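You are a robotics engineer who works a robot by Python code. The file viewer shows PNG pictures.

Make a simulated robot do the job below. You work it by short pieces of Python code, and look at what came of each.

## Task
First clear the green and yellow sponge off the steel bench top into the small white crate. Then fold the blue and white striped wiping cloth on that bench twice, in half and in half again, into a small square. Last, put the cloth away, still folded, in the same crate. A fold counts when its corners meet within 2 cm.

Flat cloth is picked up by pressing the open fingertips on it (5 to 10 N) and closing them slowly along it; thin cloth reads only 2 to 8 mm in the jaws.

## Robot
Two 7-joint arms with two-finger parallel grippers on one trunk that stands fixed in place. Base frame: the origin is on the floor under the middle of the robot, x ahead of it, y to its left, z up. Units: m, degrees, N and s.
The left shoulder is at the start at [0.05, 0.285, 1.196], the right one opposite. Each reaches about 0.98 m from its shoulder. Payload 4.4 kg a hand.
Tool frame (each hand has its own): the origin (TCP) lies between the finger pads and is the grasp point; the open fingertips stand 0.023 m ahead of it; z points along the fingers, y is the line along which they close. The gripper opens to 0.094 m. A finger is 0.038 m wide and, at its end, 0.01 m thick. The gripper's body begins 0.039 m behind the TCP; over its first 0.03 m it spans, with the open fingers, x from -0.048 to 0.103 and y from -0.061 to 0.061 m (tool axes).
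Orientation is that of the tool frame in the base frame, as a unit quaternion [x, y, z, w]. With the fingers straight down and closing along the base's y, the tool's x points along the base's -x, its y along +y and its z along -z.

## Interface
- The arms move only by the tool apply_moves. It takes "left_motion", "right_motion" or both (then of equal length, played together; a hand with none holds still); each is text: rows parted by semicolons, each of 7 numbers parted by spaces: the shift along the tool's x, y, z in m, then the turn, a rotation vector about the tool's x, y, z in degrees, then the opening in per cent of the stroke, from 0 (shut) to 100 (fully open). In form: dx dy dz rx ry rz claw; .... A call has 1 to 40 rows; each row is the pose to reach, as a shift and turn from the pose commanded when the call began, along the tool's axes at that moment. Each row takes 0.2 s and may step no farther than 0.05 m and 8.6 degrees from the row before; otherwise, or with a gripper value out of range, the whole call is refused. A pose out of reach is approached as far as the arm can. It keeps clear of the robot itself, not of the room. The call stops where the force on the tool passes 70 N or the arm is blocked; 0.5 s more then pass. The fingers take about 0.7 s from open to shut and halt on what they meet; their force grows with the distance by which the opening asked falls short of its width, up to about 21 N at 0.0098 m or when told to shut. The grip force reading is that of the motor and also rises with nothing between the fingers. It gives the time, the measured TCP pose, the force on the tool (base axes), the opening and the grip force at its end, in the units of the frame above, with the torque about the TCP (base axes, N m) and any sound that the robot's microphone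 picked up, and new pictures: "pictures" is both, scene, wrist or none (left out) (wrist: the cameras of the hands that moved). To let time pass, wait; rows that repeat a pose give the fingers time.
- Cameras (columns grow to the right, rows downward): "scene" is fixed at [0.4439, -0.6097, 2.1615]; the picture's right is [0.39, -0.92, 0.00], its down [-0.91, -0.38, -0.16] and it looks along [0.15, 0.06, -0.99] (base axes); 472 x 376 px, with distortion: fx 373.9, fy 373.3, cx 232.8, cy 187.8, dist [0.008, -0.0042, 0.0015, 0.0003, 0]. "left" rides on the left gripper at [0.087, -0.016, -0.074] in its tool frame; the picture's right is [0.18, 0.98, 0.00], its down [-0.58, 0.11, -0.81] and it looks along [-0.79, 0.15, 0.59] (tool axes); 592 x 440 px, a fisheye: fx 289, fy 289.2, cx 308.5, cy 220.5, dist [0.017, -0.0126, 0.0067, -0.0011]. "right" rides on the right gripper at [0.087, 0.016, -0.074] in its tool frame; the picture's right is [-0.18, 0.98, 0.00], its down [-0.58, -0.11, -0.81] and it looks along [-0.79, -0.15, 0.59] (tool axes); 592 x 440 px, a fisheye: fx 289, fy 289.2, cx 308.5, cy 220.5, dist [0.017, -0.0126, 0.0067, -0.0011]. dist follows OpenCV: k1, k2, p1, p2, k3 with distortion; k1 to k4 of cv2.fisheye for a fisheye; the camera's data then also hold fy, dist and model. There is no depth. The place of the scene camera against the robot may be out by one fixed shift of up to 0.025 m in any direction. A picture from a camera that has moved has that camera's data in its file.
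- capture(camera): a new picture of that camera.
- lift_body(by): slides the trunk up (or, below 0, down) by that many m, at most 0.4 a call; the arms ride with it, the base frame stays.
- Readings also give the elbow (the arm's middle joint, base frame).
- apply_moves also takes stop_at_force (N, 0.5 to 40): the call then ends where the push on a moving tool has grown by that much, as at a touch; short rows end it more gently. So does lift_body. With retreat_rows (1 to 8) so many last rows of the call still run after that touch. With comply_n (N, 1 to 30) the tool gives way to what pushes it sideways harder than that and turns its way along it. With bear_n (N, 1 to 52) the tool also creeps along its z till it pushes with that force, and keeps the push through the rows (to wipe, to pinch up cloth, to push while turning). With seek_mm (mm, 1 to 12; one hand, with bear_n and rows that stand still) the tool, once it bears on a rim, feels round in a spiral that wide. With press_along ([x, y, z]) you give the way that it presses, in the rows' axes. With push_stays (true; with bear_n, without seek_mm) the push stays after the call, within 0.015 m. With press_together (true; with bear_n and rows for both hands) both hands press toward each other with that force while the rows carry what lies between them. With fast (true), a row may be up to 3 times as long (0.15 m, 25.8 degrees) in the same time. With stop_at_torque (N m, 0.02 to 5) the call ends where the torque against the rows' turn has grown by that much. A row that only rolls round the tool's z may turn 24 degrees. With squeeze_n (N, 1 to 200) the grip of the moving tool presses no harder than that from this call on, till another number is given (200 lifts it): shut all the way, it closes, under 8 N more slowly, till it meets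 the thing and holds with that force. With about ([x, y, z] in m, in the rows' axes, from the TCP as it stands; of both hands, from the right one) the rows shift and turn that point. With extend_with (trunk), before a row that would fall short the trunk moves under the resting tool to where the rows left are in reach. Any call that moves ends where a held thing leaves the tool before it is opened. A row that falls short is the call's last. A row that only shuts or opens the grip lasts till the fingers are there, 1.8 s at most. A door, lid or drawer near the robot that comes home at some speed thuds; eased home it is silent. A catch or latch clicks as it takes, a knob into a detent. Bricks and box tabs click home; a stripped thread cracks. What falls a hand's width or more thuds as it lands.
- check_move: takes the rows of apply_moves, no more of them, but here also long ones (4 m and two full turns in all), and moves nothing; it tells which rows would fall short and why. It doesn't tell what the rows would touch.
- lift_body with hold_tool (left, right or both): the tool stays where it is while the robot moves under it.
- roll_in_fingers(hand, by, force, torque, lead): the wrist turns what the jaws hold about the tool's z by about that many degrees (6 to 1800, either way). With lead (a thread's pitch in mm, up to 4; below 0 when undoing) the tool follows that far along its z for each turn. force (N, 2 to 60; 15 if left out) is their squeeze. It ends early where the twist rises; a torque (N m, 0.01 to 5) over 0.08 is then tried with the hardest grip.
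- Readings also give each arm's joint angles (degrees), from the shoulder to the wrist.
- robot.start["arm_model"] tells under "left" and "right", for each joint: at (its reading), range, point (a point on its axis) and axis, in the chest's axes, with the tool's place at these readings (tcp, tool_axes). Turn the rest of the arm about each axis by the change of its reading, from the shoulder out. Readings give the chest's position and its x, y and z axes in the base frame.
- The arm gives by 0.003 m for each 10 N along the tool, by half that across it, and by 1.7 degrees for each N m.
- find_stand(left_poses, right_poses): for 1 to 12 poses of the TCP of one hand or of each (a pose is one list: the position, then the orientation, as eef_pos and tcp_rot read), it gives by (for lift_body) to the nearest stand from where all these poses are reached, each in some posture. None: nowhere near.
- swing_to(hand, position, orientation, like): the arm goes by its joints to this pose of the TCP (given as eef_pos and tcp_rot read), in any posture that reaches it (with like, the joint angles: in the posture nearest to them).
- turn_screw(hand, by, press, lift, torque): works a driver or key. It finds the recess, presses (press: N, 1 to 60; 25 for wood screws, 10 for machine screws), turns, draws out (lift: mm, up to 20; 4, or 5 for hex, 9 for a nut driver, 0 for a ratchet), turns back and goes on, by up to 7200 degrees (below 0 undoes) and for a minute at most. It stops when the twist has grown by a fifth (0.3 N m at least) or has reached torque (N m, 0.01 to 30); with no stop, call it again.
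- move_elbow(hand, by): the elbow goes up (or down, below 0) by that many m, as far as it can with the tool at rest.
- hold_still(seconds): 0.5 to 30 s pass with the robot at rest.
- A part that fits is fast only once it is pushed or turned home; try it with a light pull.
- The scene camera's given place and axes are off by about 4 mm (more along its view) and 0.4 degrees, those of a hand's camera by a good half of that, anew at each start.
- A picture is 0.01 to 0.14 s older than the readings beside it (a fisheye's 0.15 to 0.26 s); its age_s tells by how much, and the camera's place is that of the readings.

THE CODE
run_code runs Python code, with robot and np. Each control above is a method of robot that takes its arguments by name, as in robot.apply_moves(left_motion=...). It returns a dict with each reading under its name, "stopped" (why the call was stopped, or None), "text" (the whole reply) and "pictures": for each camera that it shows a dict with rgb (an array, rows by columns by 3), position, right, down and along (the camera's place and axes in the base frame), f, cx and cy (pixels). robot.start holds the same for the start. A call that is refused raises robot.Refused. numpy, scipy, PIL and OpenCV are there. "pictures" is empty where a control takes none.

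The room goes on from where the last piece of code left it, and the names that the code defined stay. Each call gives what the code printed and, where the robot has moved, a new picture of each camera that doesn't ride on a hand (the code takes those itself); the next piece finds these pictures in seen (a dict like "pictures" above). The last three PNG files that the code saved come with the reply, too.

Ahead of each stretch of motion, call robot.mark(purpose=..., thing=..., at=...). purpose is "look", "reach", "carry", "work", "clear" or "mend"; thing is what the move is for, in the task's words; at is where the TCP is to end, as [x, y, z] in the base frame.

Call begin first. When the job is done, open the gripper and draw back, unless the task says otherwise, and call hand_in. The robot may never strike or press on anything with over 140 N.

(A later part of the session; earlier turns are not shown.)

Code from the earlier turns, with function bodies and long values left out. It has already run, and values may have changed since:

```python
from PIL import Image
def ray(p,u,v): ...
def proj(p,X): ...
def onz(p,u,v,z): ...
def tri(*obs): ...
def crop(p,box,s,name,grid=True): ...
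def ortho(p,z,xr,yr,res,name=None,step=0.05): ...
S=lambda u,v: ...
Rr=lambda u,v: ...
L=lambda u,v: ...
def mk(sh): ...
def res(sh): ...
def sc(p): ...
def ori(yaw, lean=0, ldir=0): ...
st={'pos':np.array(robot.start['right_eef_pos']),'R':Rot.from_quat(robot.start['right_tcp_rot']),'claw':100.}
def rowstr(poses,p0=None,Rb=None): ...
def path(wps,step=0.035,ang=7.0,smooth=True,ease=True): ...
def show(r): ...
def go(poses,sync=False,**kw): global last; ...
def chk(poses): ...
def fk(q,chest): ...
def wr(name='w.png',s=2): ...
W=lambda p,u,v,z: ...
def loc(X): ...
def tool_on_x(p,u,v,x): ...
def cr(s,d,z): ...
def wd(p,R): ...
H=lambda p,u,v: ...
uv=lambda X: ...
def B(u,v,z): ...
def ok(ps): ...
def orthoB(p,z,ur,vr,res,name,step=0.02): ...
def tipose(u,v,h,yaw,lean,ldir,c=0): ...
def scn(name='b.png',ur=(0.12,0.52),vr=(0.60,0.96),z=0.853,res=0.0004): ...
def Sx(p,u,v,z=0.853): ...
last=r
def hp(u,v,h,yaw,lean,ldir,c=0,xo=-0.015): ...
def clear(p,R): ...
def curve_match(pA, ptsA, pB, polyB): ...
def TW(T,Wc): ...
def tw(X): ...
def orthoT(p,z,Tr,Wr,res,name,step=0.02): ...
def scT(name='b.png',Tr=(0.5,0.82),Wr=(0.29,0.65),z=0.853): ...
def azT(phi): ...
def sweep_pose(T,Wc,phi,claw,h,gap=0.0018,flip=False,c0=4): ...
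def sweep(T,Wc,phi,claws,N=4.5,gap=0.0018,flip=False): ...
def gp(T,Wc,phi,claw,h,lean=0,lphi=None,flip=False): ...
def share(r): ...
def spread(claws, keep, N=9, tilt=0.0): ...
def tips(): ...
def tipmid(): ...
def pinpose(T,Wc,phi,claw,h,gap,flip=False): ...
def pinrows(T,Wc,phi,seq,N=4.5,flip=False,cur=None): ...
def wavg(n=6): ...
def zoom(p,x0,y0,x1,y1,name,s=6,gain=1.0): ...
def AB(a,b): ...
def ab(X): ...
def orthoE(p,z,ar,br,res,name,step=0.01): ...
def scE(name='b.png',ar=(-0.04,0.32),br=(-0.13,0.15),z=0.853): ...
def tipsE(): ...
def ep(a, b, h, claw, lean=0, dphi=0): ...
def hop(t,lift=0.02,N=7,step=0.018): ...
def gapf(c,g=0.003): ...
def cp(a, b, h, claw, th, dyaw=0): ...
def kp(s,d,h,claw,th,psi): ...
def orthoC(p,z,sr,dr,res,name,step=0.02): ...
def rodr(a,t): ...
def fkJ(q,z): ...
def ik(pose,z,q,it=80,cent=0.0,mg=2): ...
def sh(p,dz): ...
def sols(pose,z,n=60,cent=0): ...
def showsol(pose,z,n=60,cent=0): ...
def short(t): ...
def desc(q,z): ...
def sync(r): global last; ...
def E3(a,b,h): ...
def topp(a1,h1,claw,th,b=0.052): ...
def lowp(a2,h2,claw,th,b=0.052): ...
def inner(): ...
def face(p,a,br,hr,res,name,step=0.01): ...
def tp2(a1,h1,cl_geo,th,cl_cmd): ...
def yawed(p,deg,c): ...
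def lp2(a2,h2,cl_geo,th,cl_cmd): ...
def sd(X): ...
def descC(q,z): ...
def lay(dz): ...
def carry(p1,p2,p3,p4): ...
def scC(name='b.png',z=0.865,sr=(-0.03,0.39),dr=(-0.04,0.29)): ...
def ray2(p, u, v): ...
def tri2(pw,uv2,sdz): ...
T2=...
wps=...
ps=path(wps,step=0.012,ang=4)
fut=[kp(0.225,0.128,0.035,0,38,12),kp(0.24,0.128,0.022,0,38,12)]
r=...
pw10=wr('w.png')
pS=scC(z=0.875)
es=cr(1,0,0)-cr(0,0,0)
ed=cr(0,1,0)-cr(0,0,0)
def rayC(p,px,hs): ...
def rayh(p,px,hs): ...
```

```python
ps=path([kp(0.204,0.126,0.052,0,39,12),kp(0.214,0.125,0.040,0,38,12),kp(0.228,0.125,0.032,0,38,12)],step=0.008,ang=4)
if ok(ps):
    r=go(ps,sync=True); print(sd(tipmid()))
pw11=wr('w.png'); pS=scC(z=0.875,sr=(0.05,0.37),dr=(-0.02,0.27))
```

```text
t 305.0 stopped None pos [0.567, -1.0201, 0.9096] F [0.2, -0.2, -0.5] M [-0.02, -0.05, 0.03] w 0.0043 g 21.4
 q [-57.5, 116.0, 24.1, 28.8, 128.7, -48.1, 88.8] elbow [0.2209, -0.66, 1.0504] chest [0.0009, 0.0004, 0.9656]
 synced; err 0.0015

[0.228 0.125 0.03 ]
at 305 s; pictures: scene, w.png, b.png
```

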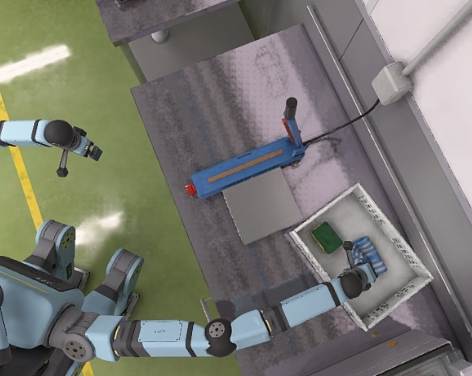

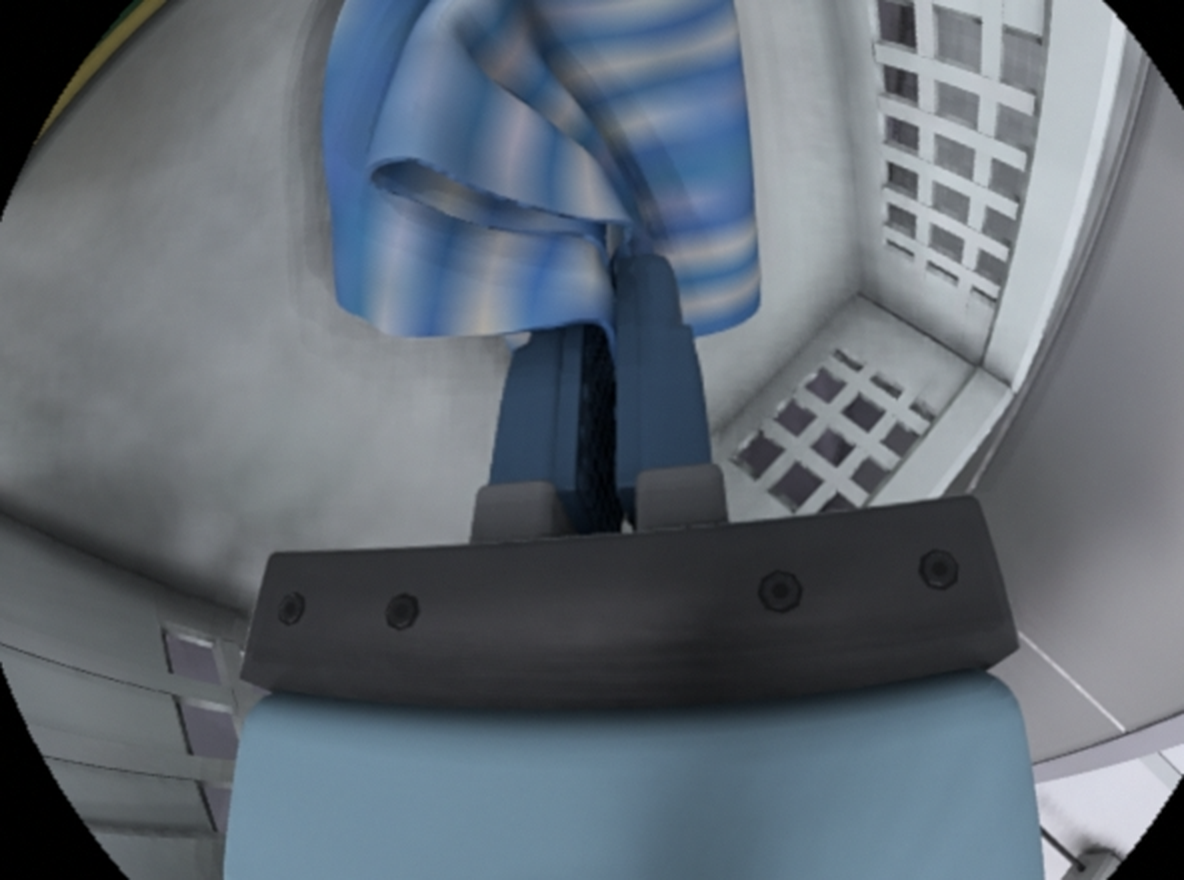

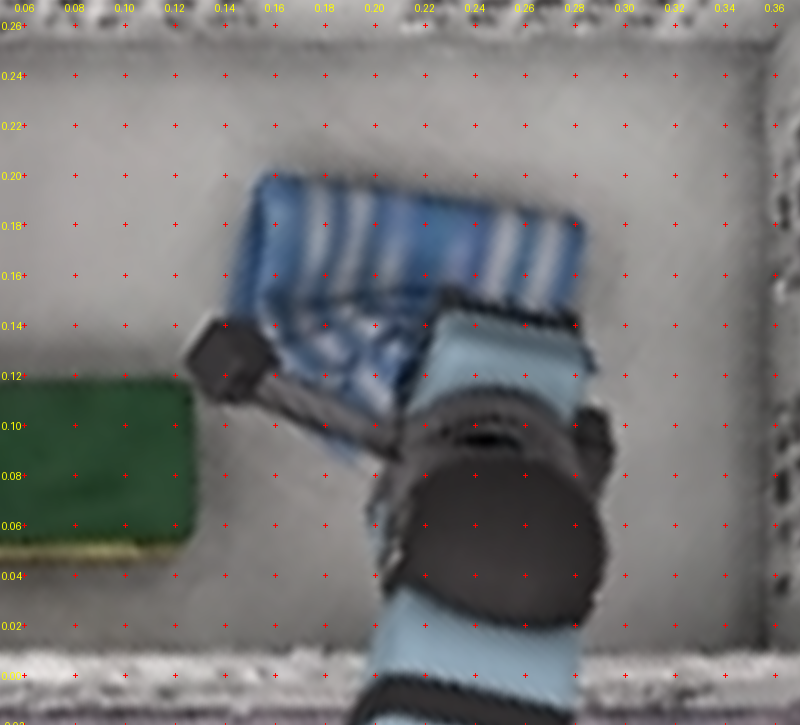

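```python
Rm_=st['R']; p_=st['pos']
def toolpt(px,x):
    yy,zz=np.meshgrid(np.arange(-0.09,0.09,0.0005),np.arange(-0.14,0.03,0.0005))
    T=np.c_[np.full(yy.size,x),yy.ravel(),zz.ravel()]
    e=np.linalg.norm(proj(pw11,p_+Rm_.apply(T))-(np.array(px)/2-0.25),axis=1); return T[e.argmin()].round(3)
for x in (0.022,0.028,0.034):
    print(x,[toolpt(px,x).tolist() for px in [(270,555),(975,495),(240,678),(1018,648),(228,745),(225,870),(1043,870)]])
orthoC(pw11,0.861,(0.12,0.30),(-0.04,0.16),0.0002,'c.png',0.01);
for n,px in [('CD',(340,305)),('BA',(375,178))]: print(n,np.array(rayh(pw11,px,[0.0,0.01,0.02,0.03])).tolist())
```

```text
0.022 [[0.022, -0.052, -0.042], [0.022, 0.051, -0.042], [0.022, -0.052, -0.062], [0.022, 0.051, -0.062], [0.022, -0.051, -0.073], [0.022, -0.049, -0.091], [0.022, 0.05, -0.088]]
0.028 [[0.028, -0.045, -0.045], [0.028, 0.048, -0.045], [0.028, -0.045, -0.063], [0.028, 0.048, -0.063], [0.028, -0.045, -0.073], [0.028, -0.043, -0.089], [0.028, 0.047, -0.087]]
0.034 [[0.034, -0.039, -0.048], [0.034, 0.045, -0.048], [0.034, -0.039, -0.065], [0.034, 0.045, -0.064], [0.034, -0.039, -0.073], [0.034, -0.036, -0.088], [0.034, 0.043, -0.085]]
CD [[0.195, 0.082, 0.0], [0.19, 0.084, 0.01], [0.185, 0.085, 0.02], [0.18, 0.086, 0.03]]
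BA [[0.179, 0.106, 0.0], [0.175, 0.105, 0.01], [0.171, 0.105, 0.02], [0.167, 0.104, 0.03]]
at 305 s; pictures: c.png
```

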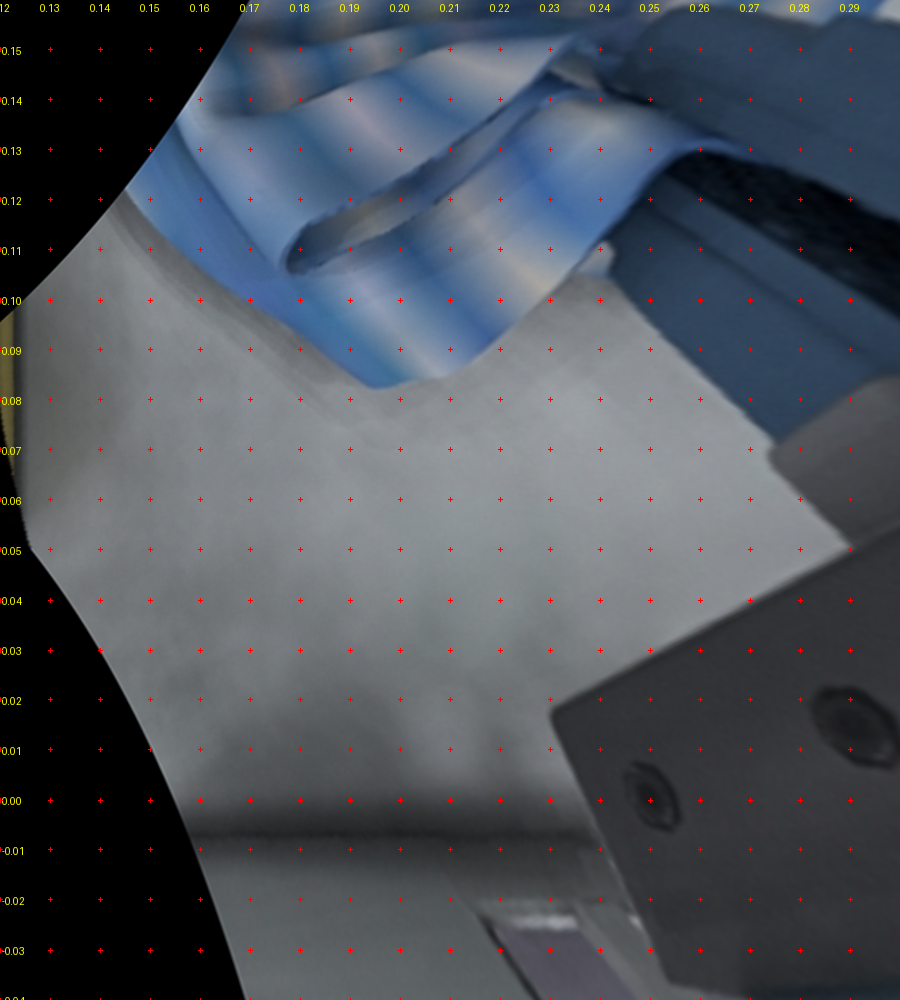

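```python
ps=path([kp(0.225,0.110,0.031,0,31.5,11),kp(0.218,0.094,0.029,0,25,9)],step=0.007,ang=3)
if ok(ps):
    r=go(ps,sync=True); print(sd(tipmid()))
pw12=wr('w.png'); pS=scC(z=0.875,sr=(-0.03,0.39),dr=(-0.04,0.29))
```

```text
t 306.7 stopped None pos [0.5494, -0.999, 0.9123] F [0.6, -0.3, 0.4] M [-0.03, -0.04, 0.01] w 0.0043 g 21.3
 q [-59.3, 117.7, 25.8, 23.9, 131.6, -64.3, 83.1] elbow [0.2351, -0.6522, 1.0576] chest [0.001, 0.0004, 0.9656]
 synced; err 0.0017

[0.218 0.095 0.03 ]
at 307 s; pictures: scene, w.png, b.png
```

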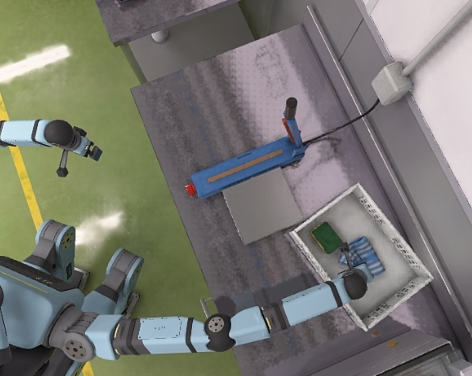

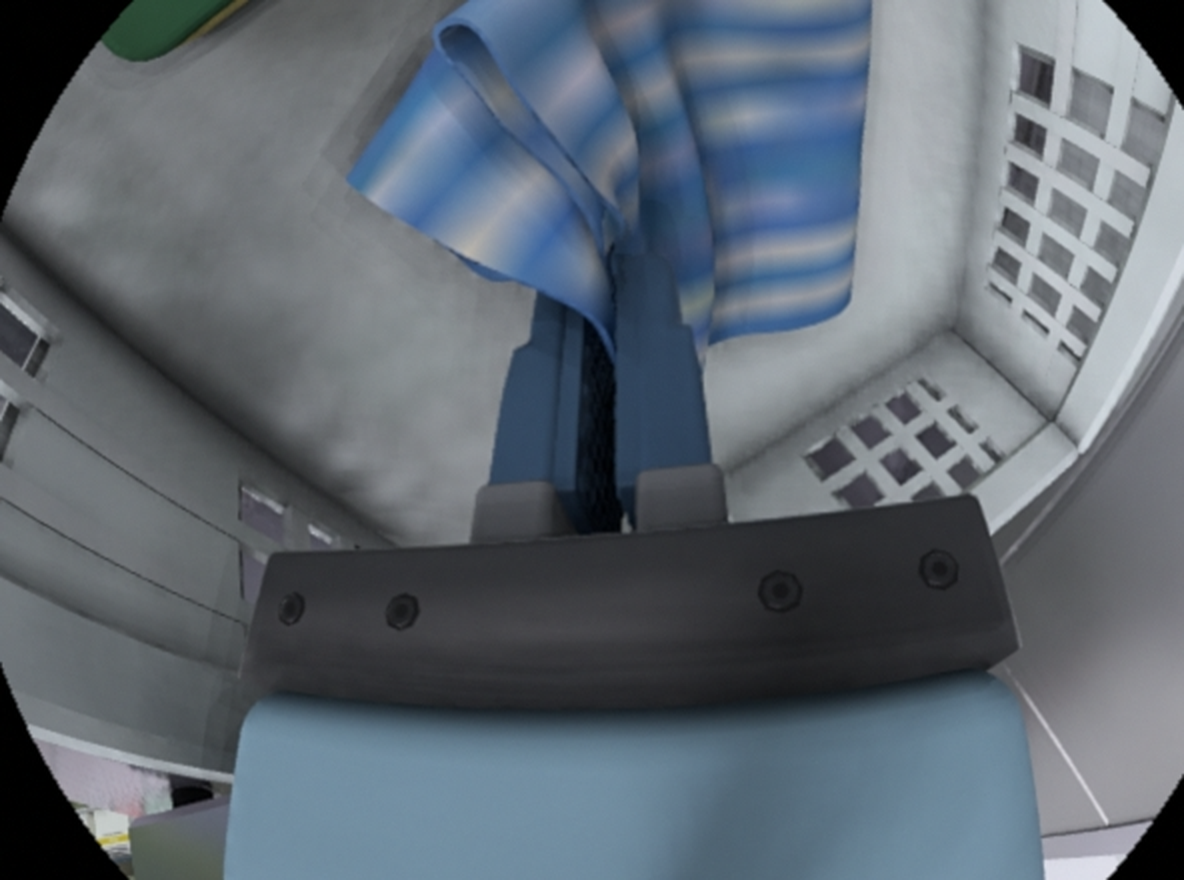

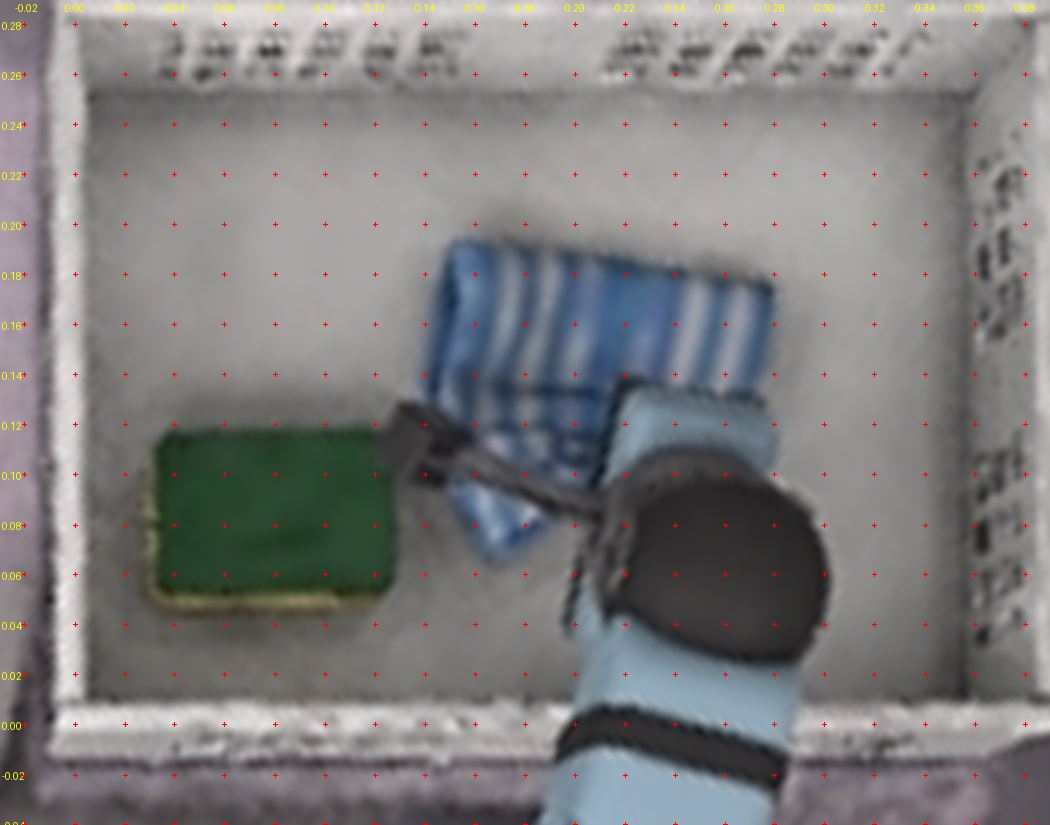

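```python
ps=[kp(0.218,0.094,0.030,12,25,9),kp(0.218,0.0935,0.032,20,25,9),kp(0.218,0.093,0.035,22,25,9)]+[kp(0.218-0.003*t,0.093-0.017*t,0.035+0.045*t,22+6*t,25+3*t,9) for t in (0.12,0.3,0.55,0.8,1.0)]
robot.mark(purpose='clear',thing='folded wiping cloth',at=list(map(float,ps[-1][0])))
if ok(ps):
    r=go(ps,sync=True); print(sd(tipmid()))
pw13=wr('w.png'); pS=scC(z=0.87,sr=(-0.03,0.39),dr=(-0.04,0.29))
```

```text
t 309.2 stopped None pos [0.5322, -0.9856, 0.9613] F [-0.6, -0.3, -1.1] M [0.03, 0.03, -0.02] w 0.026 g 0.0
 q [-41.0, 114.7, 18.7, 36.8, 120.3, -62.9, 90.3] elbow [0.1807, -0.6629, 1.09] chest [0.0009, 0.0004, 0.9656]
 synced; err 0.0019

[0.216 0.074 0.08 ]
at 309 s; pictures: scene, w.png, b.png
```

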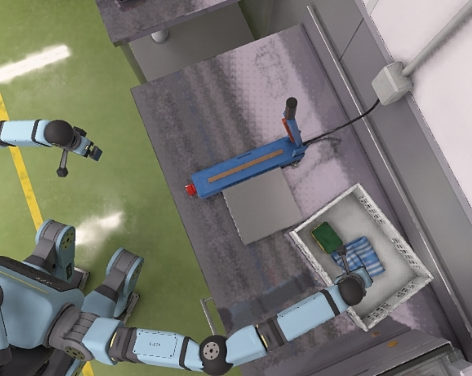

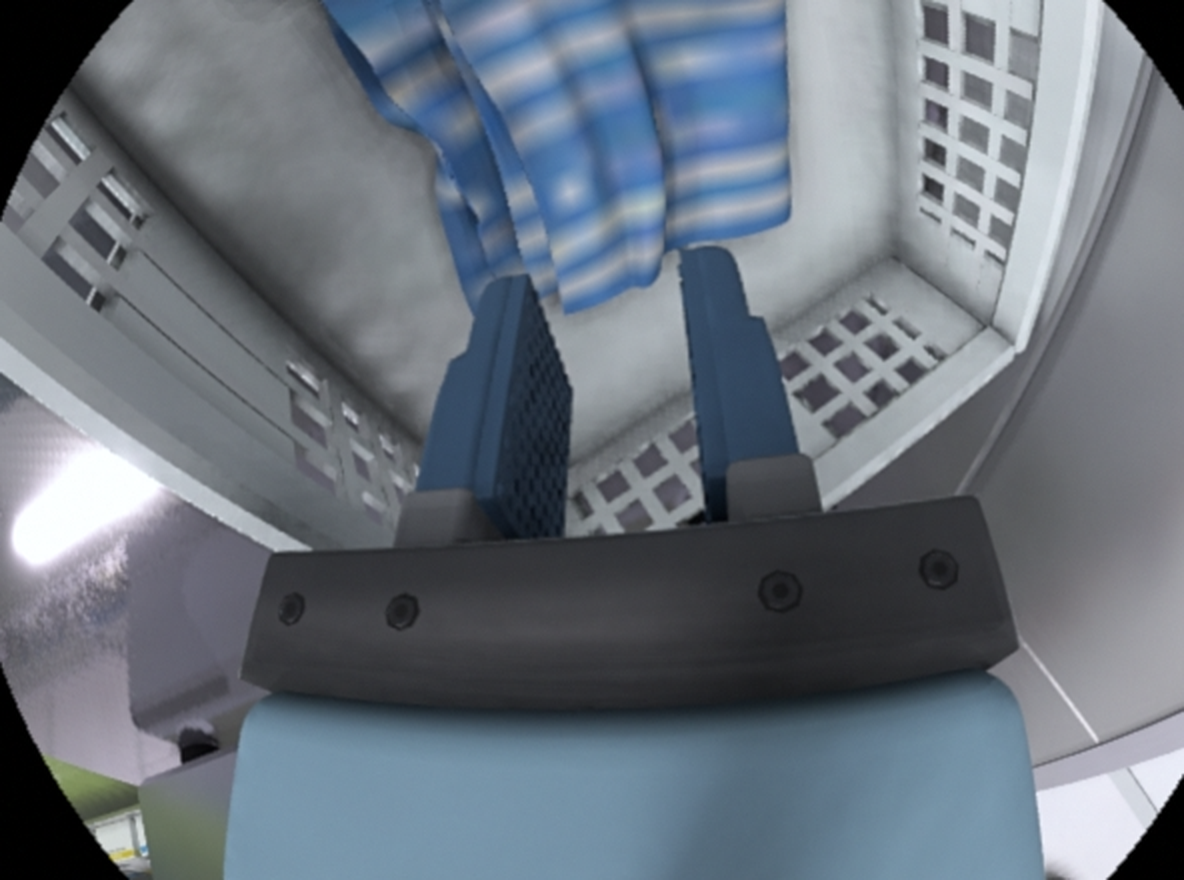

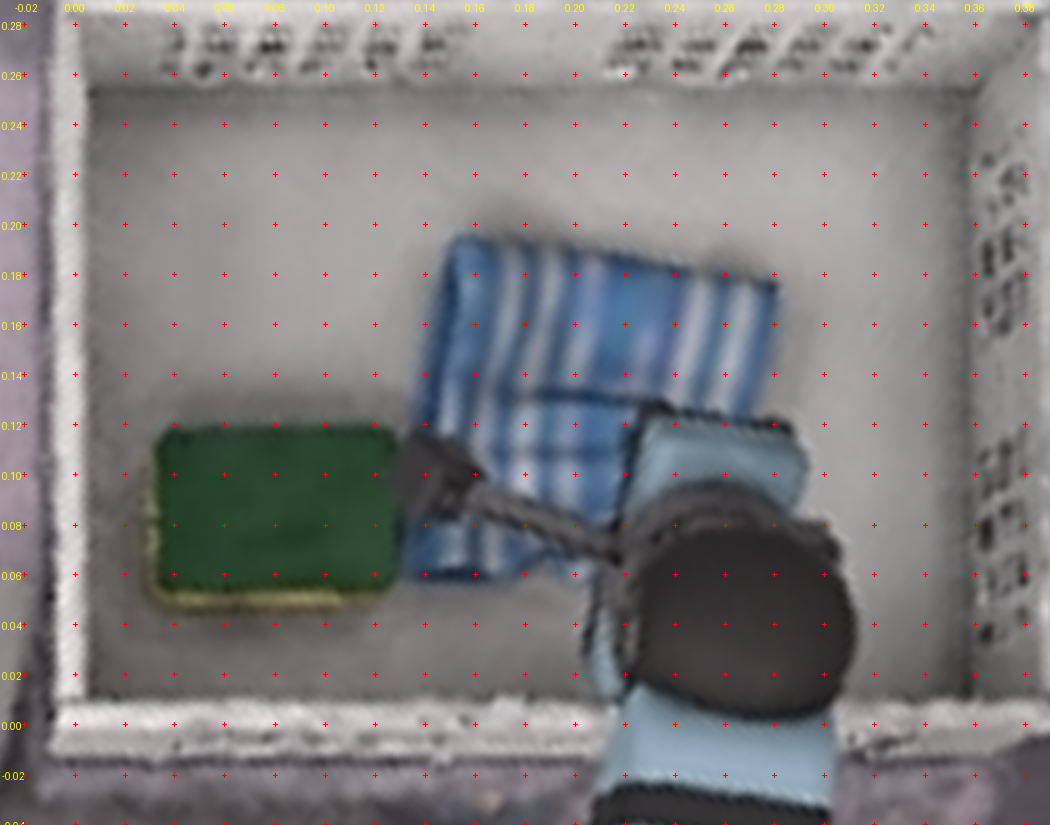

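```python
ps=path([kp(0.222,0.072,0.105,70,28,9),kp(0.232,0.072,0.120,100,28,9)],step=0.015,ang=3)
if ok(ps):
    r=go(ps+[ps[-1]],sync=True); print(sd(tipmid()))
pw13a=pw13
pw14=wavg(); Image.fromarray(pw14['rgb']).resize((1184,880),Image.LANCZOS).save('w.png')
orthoC(pw14,0.866,(0.16,0.31),(0.01,0.14),0.00015,'c.png',0.01); orthoC(pw13,0.866,(0.16,0.31),(0.01,0.14),0.00015,'d.png',0.01); print(sd(pw14['position']),sd(pw13['position']))
```

```text
t 310.6 stopped None pos [0.5235, -0.9983, 1.001] F [0.1, -0.3, -0.5] M [-0.01, -0.05, 0.02] w 0.094 g 0.0
 q [-42.4, 116.6, 21.0, 29.5, 122.3, -67.7, 85.6] elbow [0.194, -0.6584, 1.0985] chest [0.0009, 0.0004, 0.9656]
 synced; err 0.0017

[0.231 0.073 0.12 ]
[0.141 0.056 0.215] [0.124 0.058 0.173]
at 311 s; pictures: scene, w.png, c.png, d.png
```

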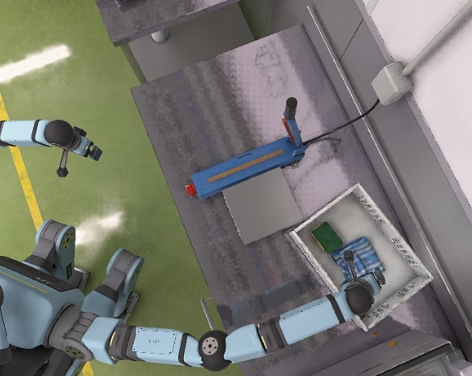

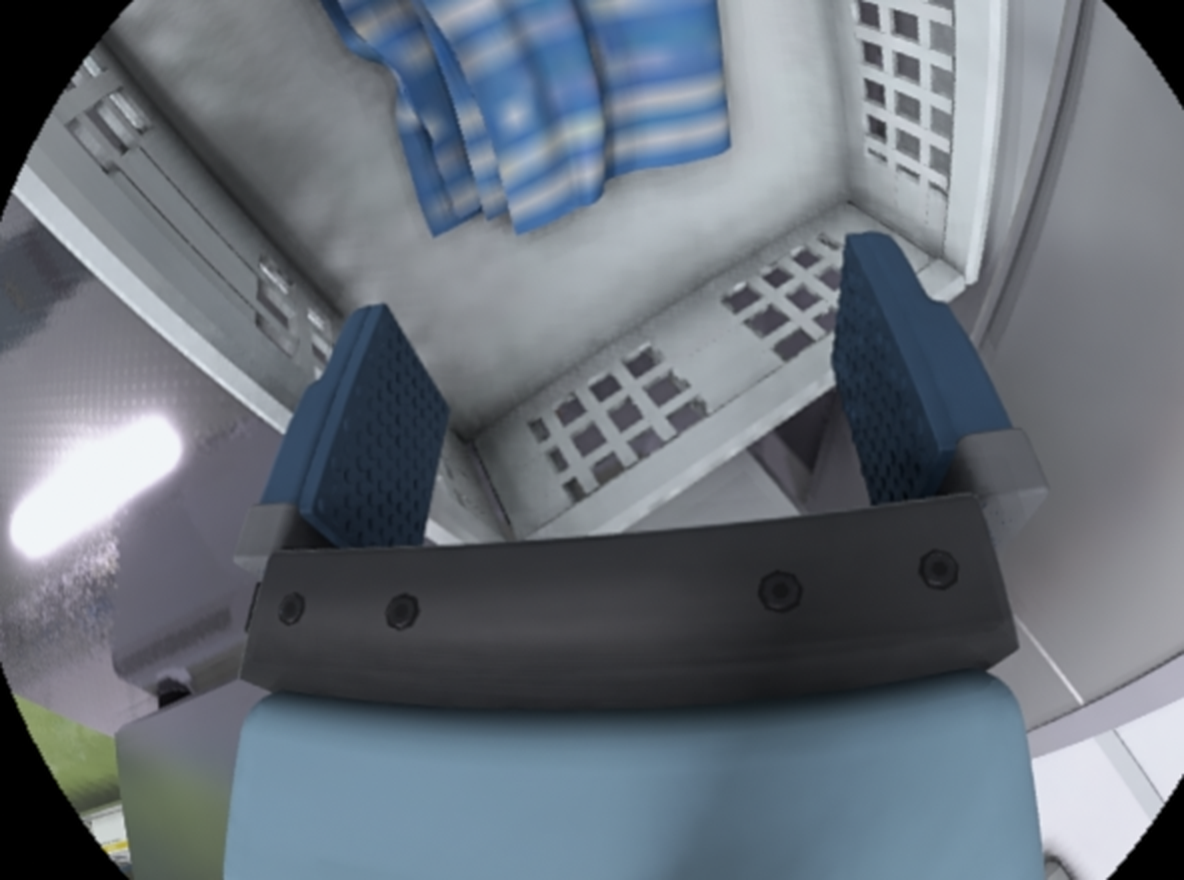

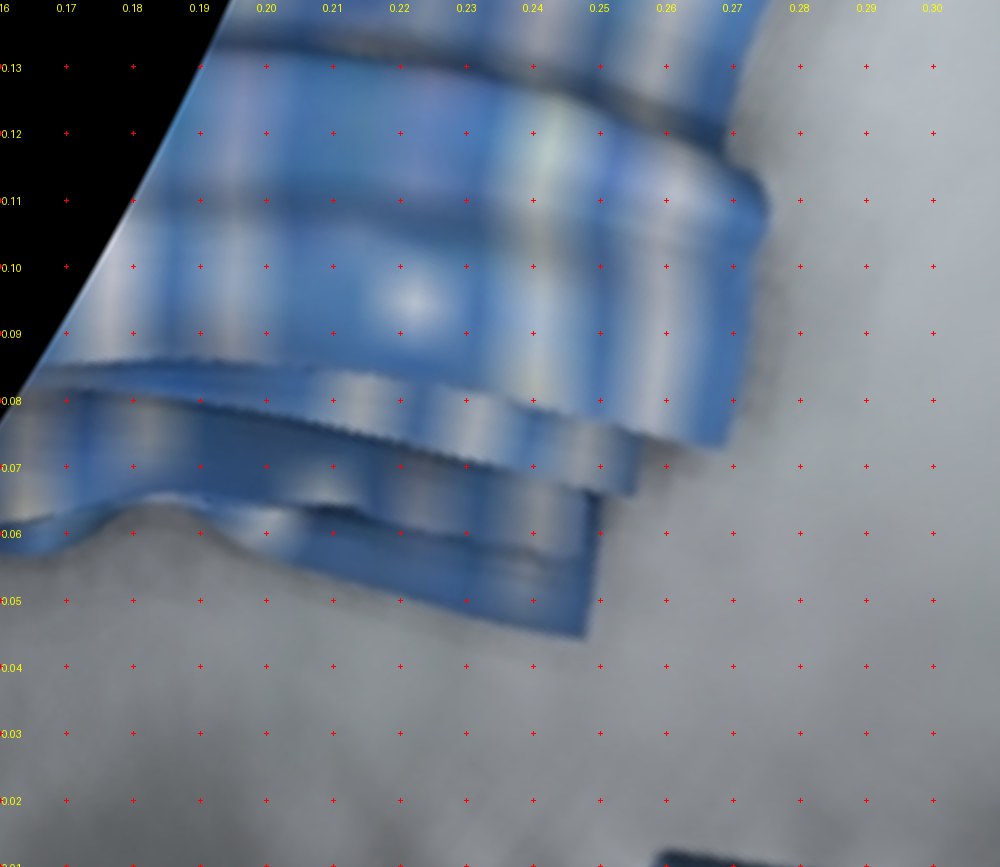

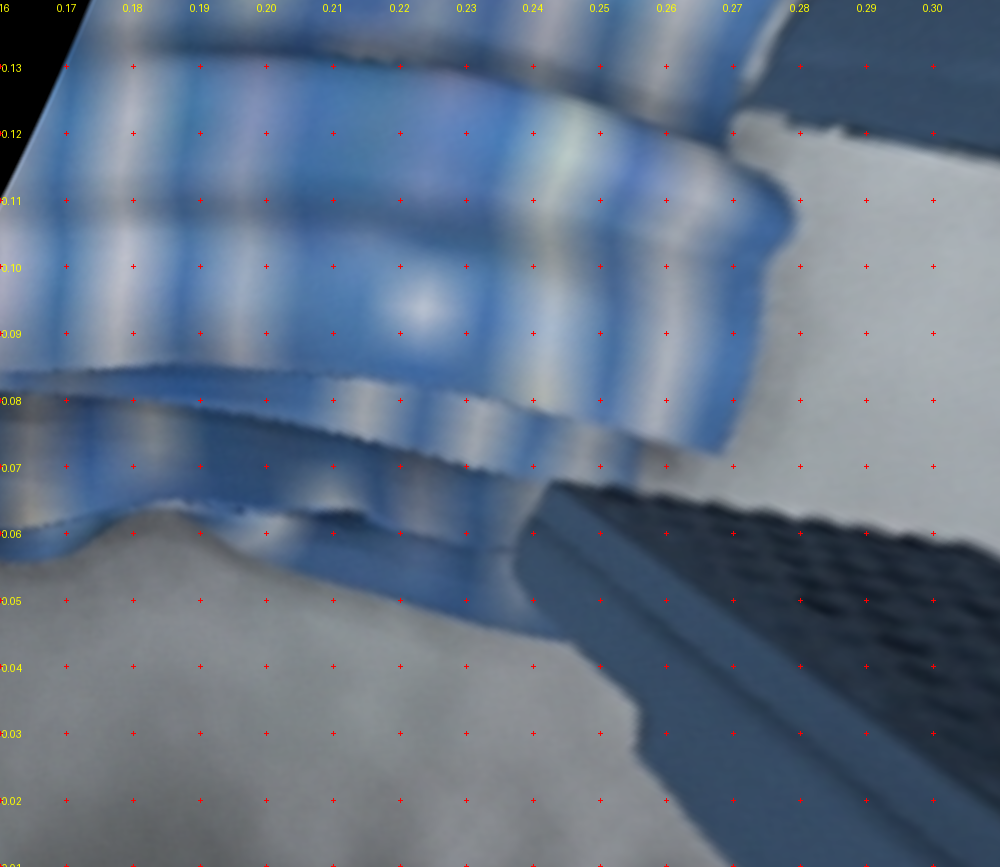

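```python
o1=orthoC(pw14,0.861,(0.17,0.32),(0.03,0.22),0.00025,'c.png',0.01); o2=orthoC(pw13,0.861,(0.17,0.32),(0.03,0.22),0.00025,'d.png',0.01)
im=Image.new('RGB',(1200,760)); im.paste(Image.open('c.png'),(0,0)); im.paste(Image.open('d.png'),(600,0)); im.save('c.png')
pS=scC('b.png',z=0.872,sr=(0.08,0.34),dr=(0.0,0.24))
import os; os.remove('d.png')
# right-edge silhouette in both views -> height
def edge(o):
    bl=o[:,:,2].astype(float)-o[:,:,0]; out=[]
    for r_ in range(o.shape[0]):
        idx=np.where((bl[r_]>45)&(o[r_,:,2]>120))[0]; out.append(0.17+0.00025*idx.max() if len(idx) else np.nan)
    return np.array(out)
e1,e2=edge(o1),edge(o2); ds=0.22-0.00025*np.arange(len(e1))
for d_ in np.arange(0.07,0.195,0.005):
    i=np.argmin(abs(ds-d_)); print(round(d_,3),round(e1[i],4),round(e2[i],4))
```

```text
0.07 0.257 0.2588
0.075 0.2722 0.2735
0.08 0.2735 0.2758
0.085 0.2748 0.2772
0.09 0.2755 0.2785
0.095 0.276 0.279
0.1 0.2762 0.2792
0.105 0.2775 0.2825
0.11 0.2785 0.2835
0.115 0.2725 0.2762
0.12 0.2598 0.2645
0.125 0.2725 0.272
0.13 0.274 0.2755
0.135 0.2755 0.2775
0.14 0.2778 0.28
0.145 0.28 0.2828
0.15 0.2822 0.2852
0.155 0.284 0.2875
0.16 0.2858 0.2895
0.165 0.287 0.291
0.17 0.2882 0.2922
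0.175 0.2892 0.2935
0.18 0.2892 0.2938
0.185 0.2682 0.2725
0.19 0.236 0.239
at 311 s; pictures: c.png, b.png
```

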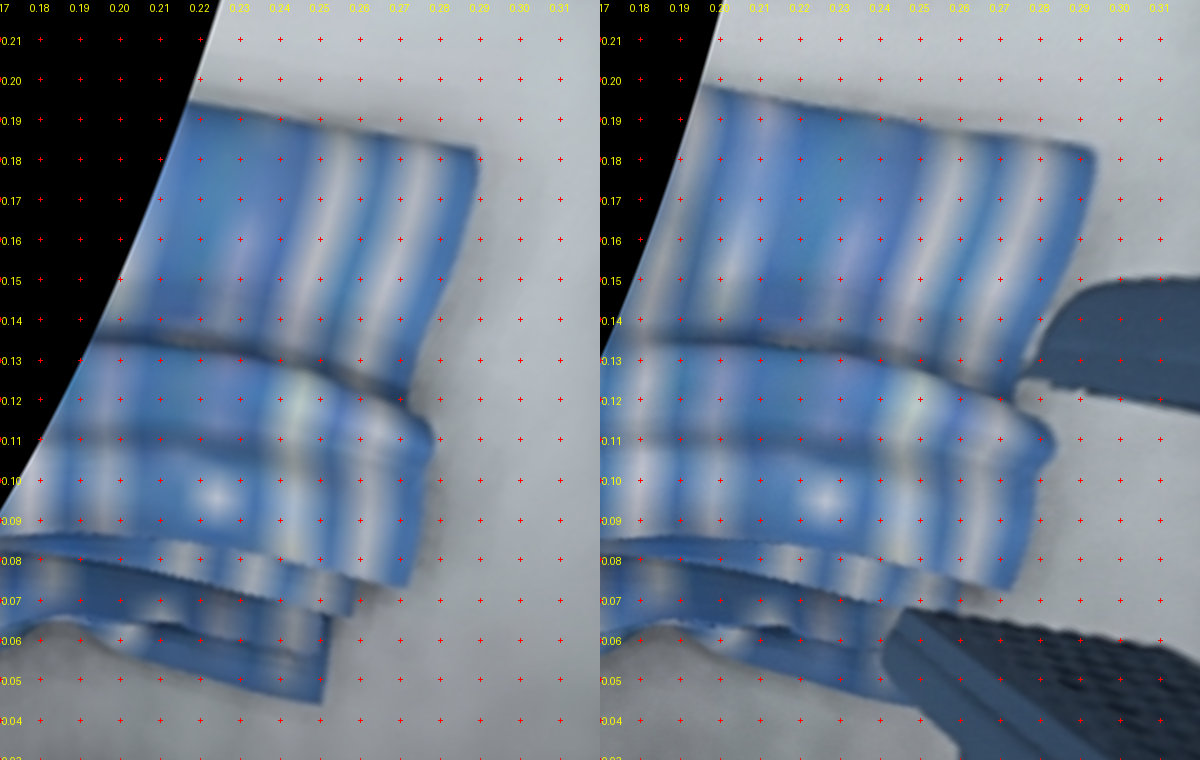

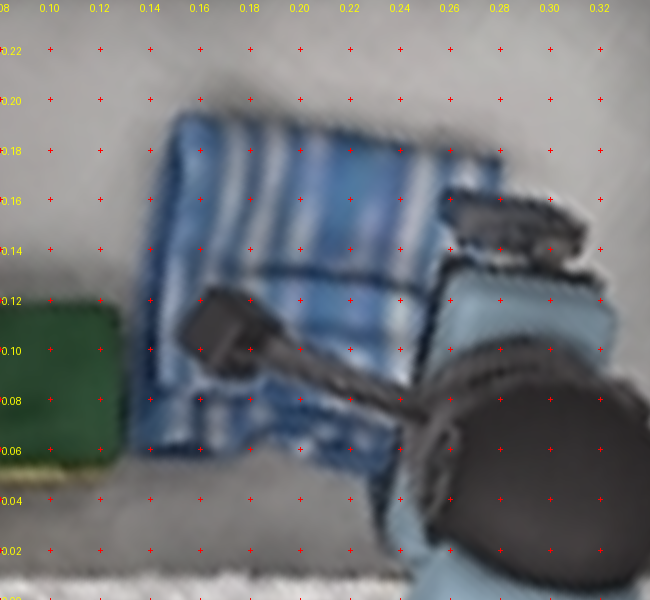

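```python
hb=np.array([[x,y,z] for x in (-0.025,0.025) for y in (-0.052,0.052) for z in np.arange(-0.042,-0.125,-0.004)]+[[x,y,z] for x in (-0.048,) for y in (-0.02,0.02) for z in np.arange(-0.07,-0.125,-0.005)]+[[0.043*np.cos(a),0.043*np.sin(a),z] for a in np.arange(0,6.28,0.5) for z in np.arange(-0.12,-0.2,-0.005)])
def wallgap(p):
    X=p[0]+p[1].apply(hb)-cr(0,0,0.861); d=X@ed; h=X[:,2]
    g=np.where(h<0.091,d+0.005,np.hypot(np.maximum(d+0.005,0),h-0.091)); return round(g.min(),4),round(h.min(),4)
def wreach(p): return round(np.linalg.norm(p[0]-0.162*p[1].apply([0,0,1])-np.array([0.05,-0.285,last['chest position'][2]])),4)
P0=kp(0.224,0.154,0.030,0,43,15); P1=kp(0.224,0.153,0.002,0,42.5,15); P2=kp(0.217,0.127,0.009,0,35,15)
ps=path([kp(0.226,0.12,0.07,20,37,13),P0],step=0.02,ang=5)
for p in ps[-3:]+[P1,P2]: print(wallgap(p),wreach(p))
print(chk(ps+[P1,P2])[:300])
```

```text
(np.float64(0.0286), np.float64(0.066)) 0.8098
(np.float64(0.0242), np.float64(0.0501)) 0.8131
(np.float64(0.0224), np.float64(0.0421)) 0.8149
(np.float64(0.0163), np.float64(0.0148)) 0.8136
(np.float64(0.0072), np.float64(0.0324)) 0.8068
every row is in reach
at 311 s; pictures: scene
```

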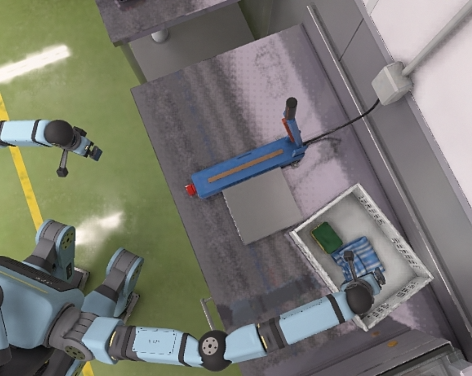

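```python
robot.mark(purpose='mend',thing='folded wiping cloth',at=list(map(float,P2[0])))
ps=path([kp(0.226,0.12,0.07,0,37,13),kp(0.224,0.153,0.026,0,42.5,15)],step=0.018,ang=5)
if ok(ps):
    go(ps,sync=True); print(sd(tipmid()))
    r=go(path([kp(0.224,0.153,0.001,0,42.5,15)],step=0.005,ease=False),stop_at_force=1.5,sync=True); print(sd(tipmid()))
pw15=wr('w.png')
```

```text
t 312.6 stopped None pos [0.592, -1.0288, 0.9044] F [-1.0, 0.3, 0.8] M [0.02, -0.02, 0.03] w 0.0 g 16.6
 q [-66.8, 119.9, 24.7, 20.7, 137.1, -43.9, 88.4] elbow [0.2594, -0.6463, 1.0307] chest [0.0008, 0.0003, 0.9656]
 synced; err 0.001

[0.223 0.152 0.026]
t 314.4 stopped stopped in row 6 (right hand): the force on the tool changed by as much as was asked; the commanded pose now lies on the row's line, as far along as the tool got pos [0.5929, -1.029, 0.8853] F [0.4, 0.8, 2.1] M [-0.01, 0.0, -0.02] w 0.0 g 16.5
 q [-67.3, 122.9, 4.6, 21.3, 160.9, -40.1, 83.6] elbow [0.2683, -0.636, 1.0372] chest [-0.0003, 0.001, 0.9677]
 synced; err 0.0064
, 1.0372]
right joints allow a turn about the tool's z of: [90.0, -250.0]
trunk travel left (down, up): [-0.046, 0.517]
chest position: [-0.0003, 0.001, 0.9677]
chest axes: [[1.0, 0.0, 0.0001], [0.0, 1.0, -0.0002], [-0.0001, 0.0002, 1.0]]
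stopped in row 6 (right hand): the force on the tool changed by as much as was asked; the commanded pose now lies on the row's line, as far along as the tool got
[0.223 0.153 0.007]
at 314 s; pictures: scene, w.png
```

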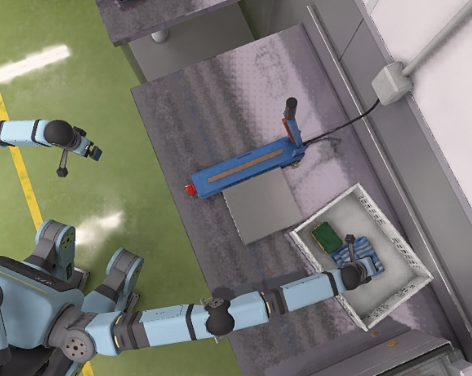

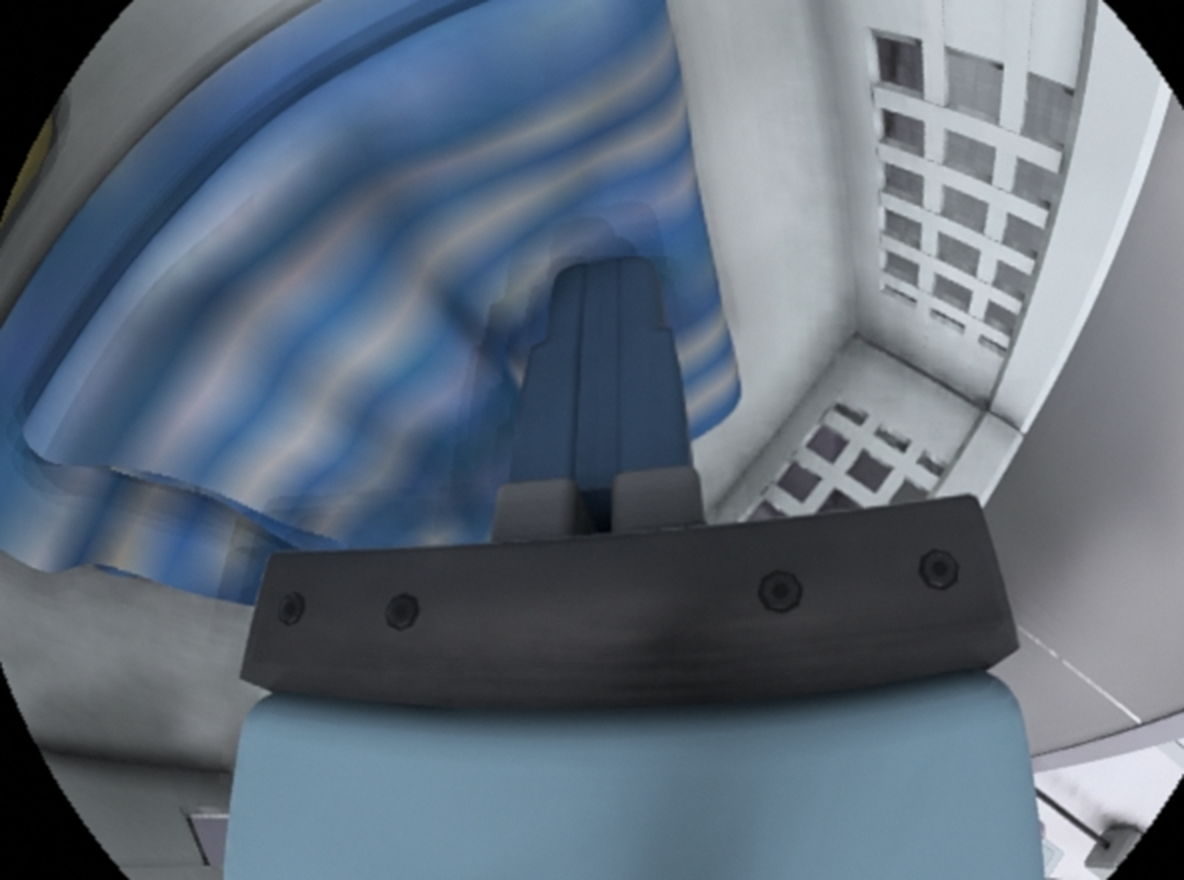

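```python
ps=[kp(0.223,0.153,0.0105,0,42.5,15)]+[kp(0.223-0.008*t,0.153-0.025*t,0.0105,0,42.5-7*t,15) for t in (0.1,0.28,0.46,0.64,0.82,1.0)]
if ok(ps):
    r=go(ps,sync=True); print(sd(tipmid()))
pw16=wr('w.png'); pS=scC('b.png',z=0.872,sr=(0.08,0.34),dr=(0.0,0.24))
orthoC(pw16,0.866,(0.11,0.30),(0.0,0.2),0.0002,'c.png',0.01);orthoC(pw15,0.866,(0.11,0.30),(0.0,0.2),0.0002,'d.png',0.01);
```

```text
t 316.1 stopped None pos [0.5762, -1.0122, 0.8895] F [0.8, -0.4, 0.3] M [0.02, -0.01, 0.01] w 0.0 g 16.4
 q [-59.6, 121.5, 5.6, 27.7, 149.5, -46.0, 88.5] elbow [0.25, -0.6443, 1.0638] chest [0.0003, 0.001, 0.9681]
 synced; err 0.0023

[0.217 0.128 0.01 ]
at 316 s; pictures: scene, b.png, c.png, d.png
```

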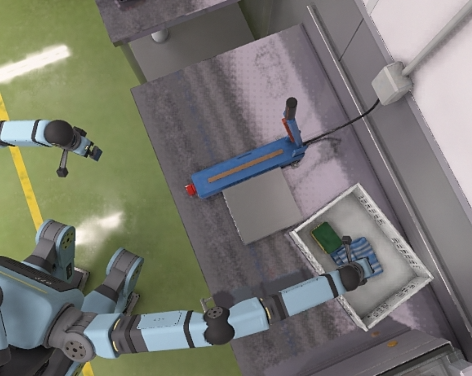

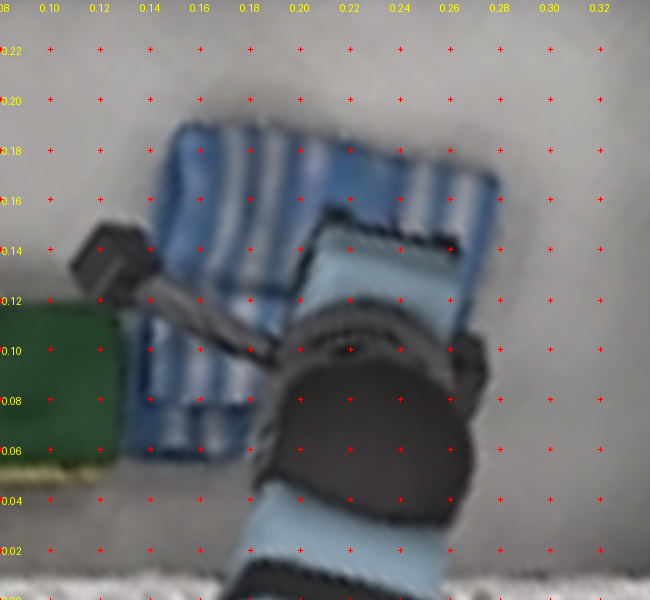

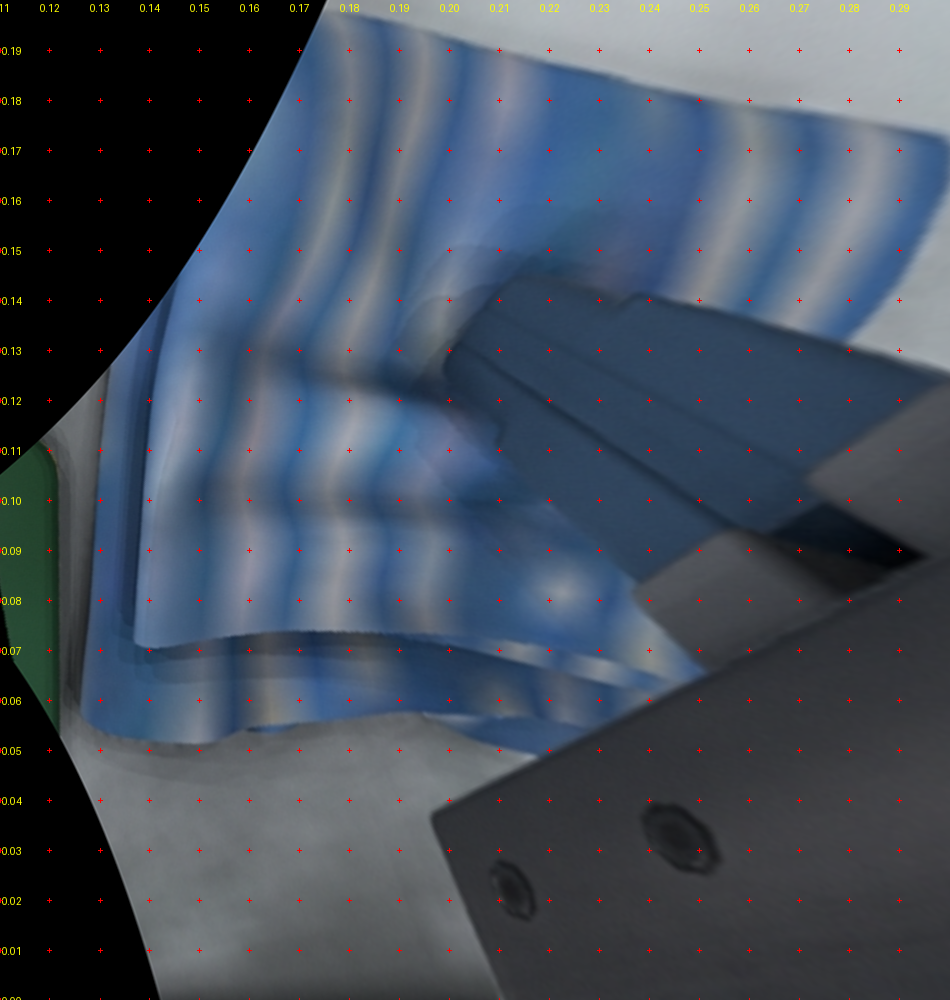

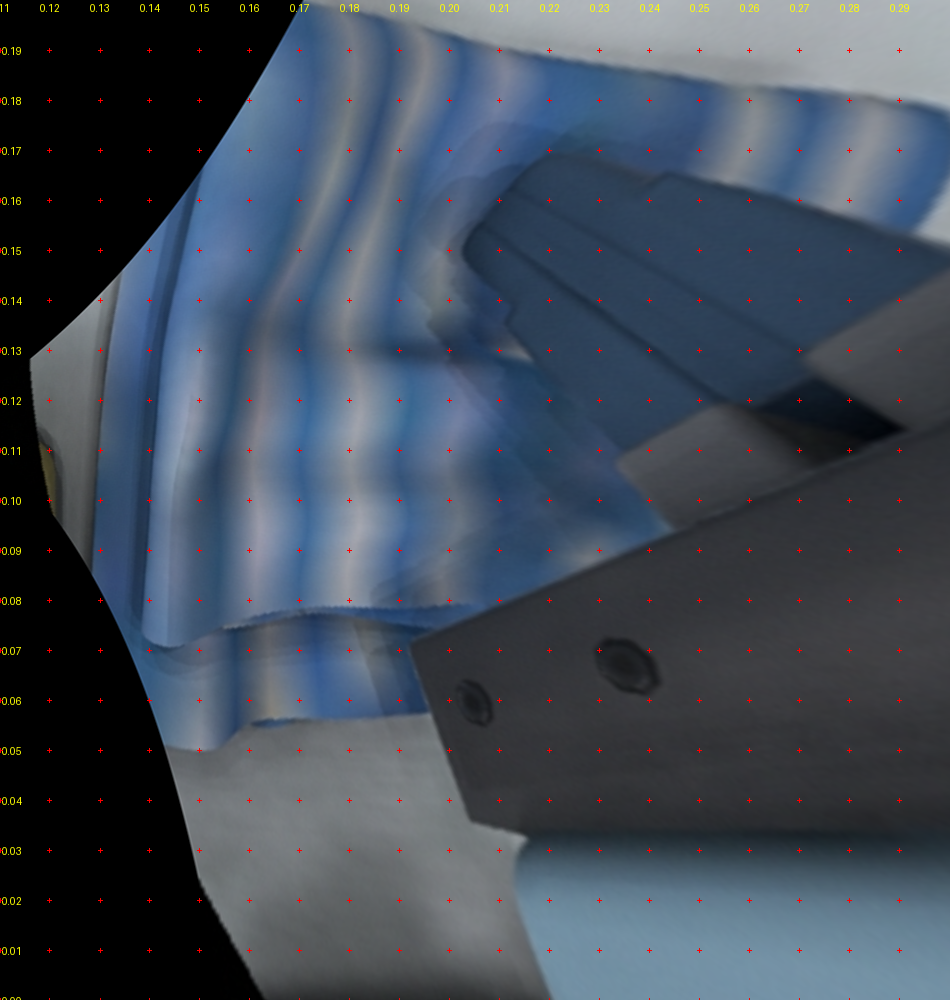

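```python
ps=[kp(0.217-0.004*t,0.128-0.016*t,0.010,0,35.5-5.5*t,15) for t in (0.2,0.45,0.7,0.9,1.0)]
print(wallgap(ps[-1]),wreach(ps[-1]))
if ok(ps):
    r=go(ps,sync=True); print(sd(tipmid()))
pw17=wr('w.png')
orthoC(pw17,0.866,(0.11,0.30),(0.0,0.2),0.0002,'c.png',0.01);
```

```text
(np.float64(0.0067), np.float64(0.0403)) 0.8055
t 317.5 stopped None pos [0.5663, -1.0005, 0.89] F [0.5, -0.1, -0.3] M [0.0, -0.01, -0.03] w 0.0 g 16.7
 q [-58.0, 120.9, 8.2, 28.5, 144.5, -52.2, 90.4] elbow [0.2446, -0.6432, 1.0671] chest [0.0003, 0.0008, 0.9682]
 synced; err 0.0015

[0.212 0.112 0.009]
at 317 s; pictures: scene, w.png, c.png
```

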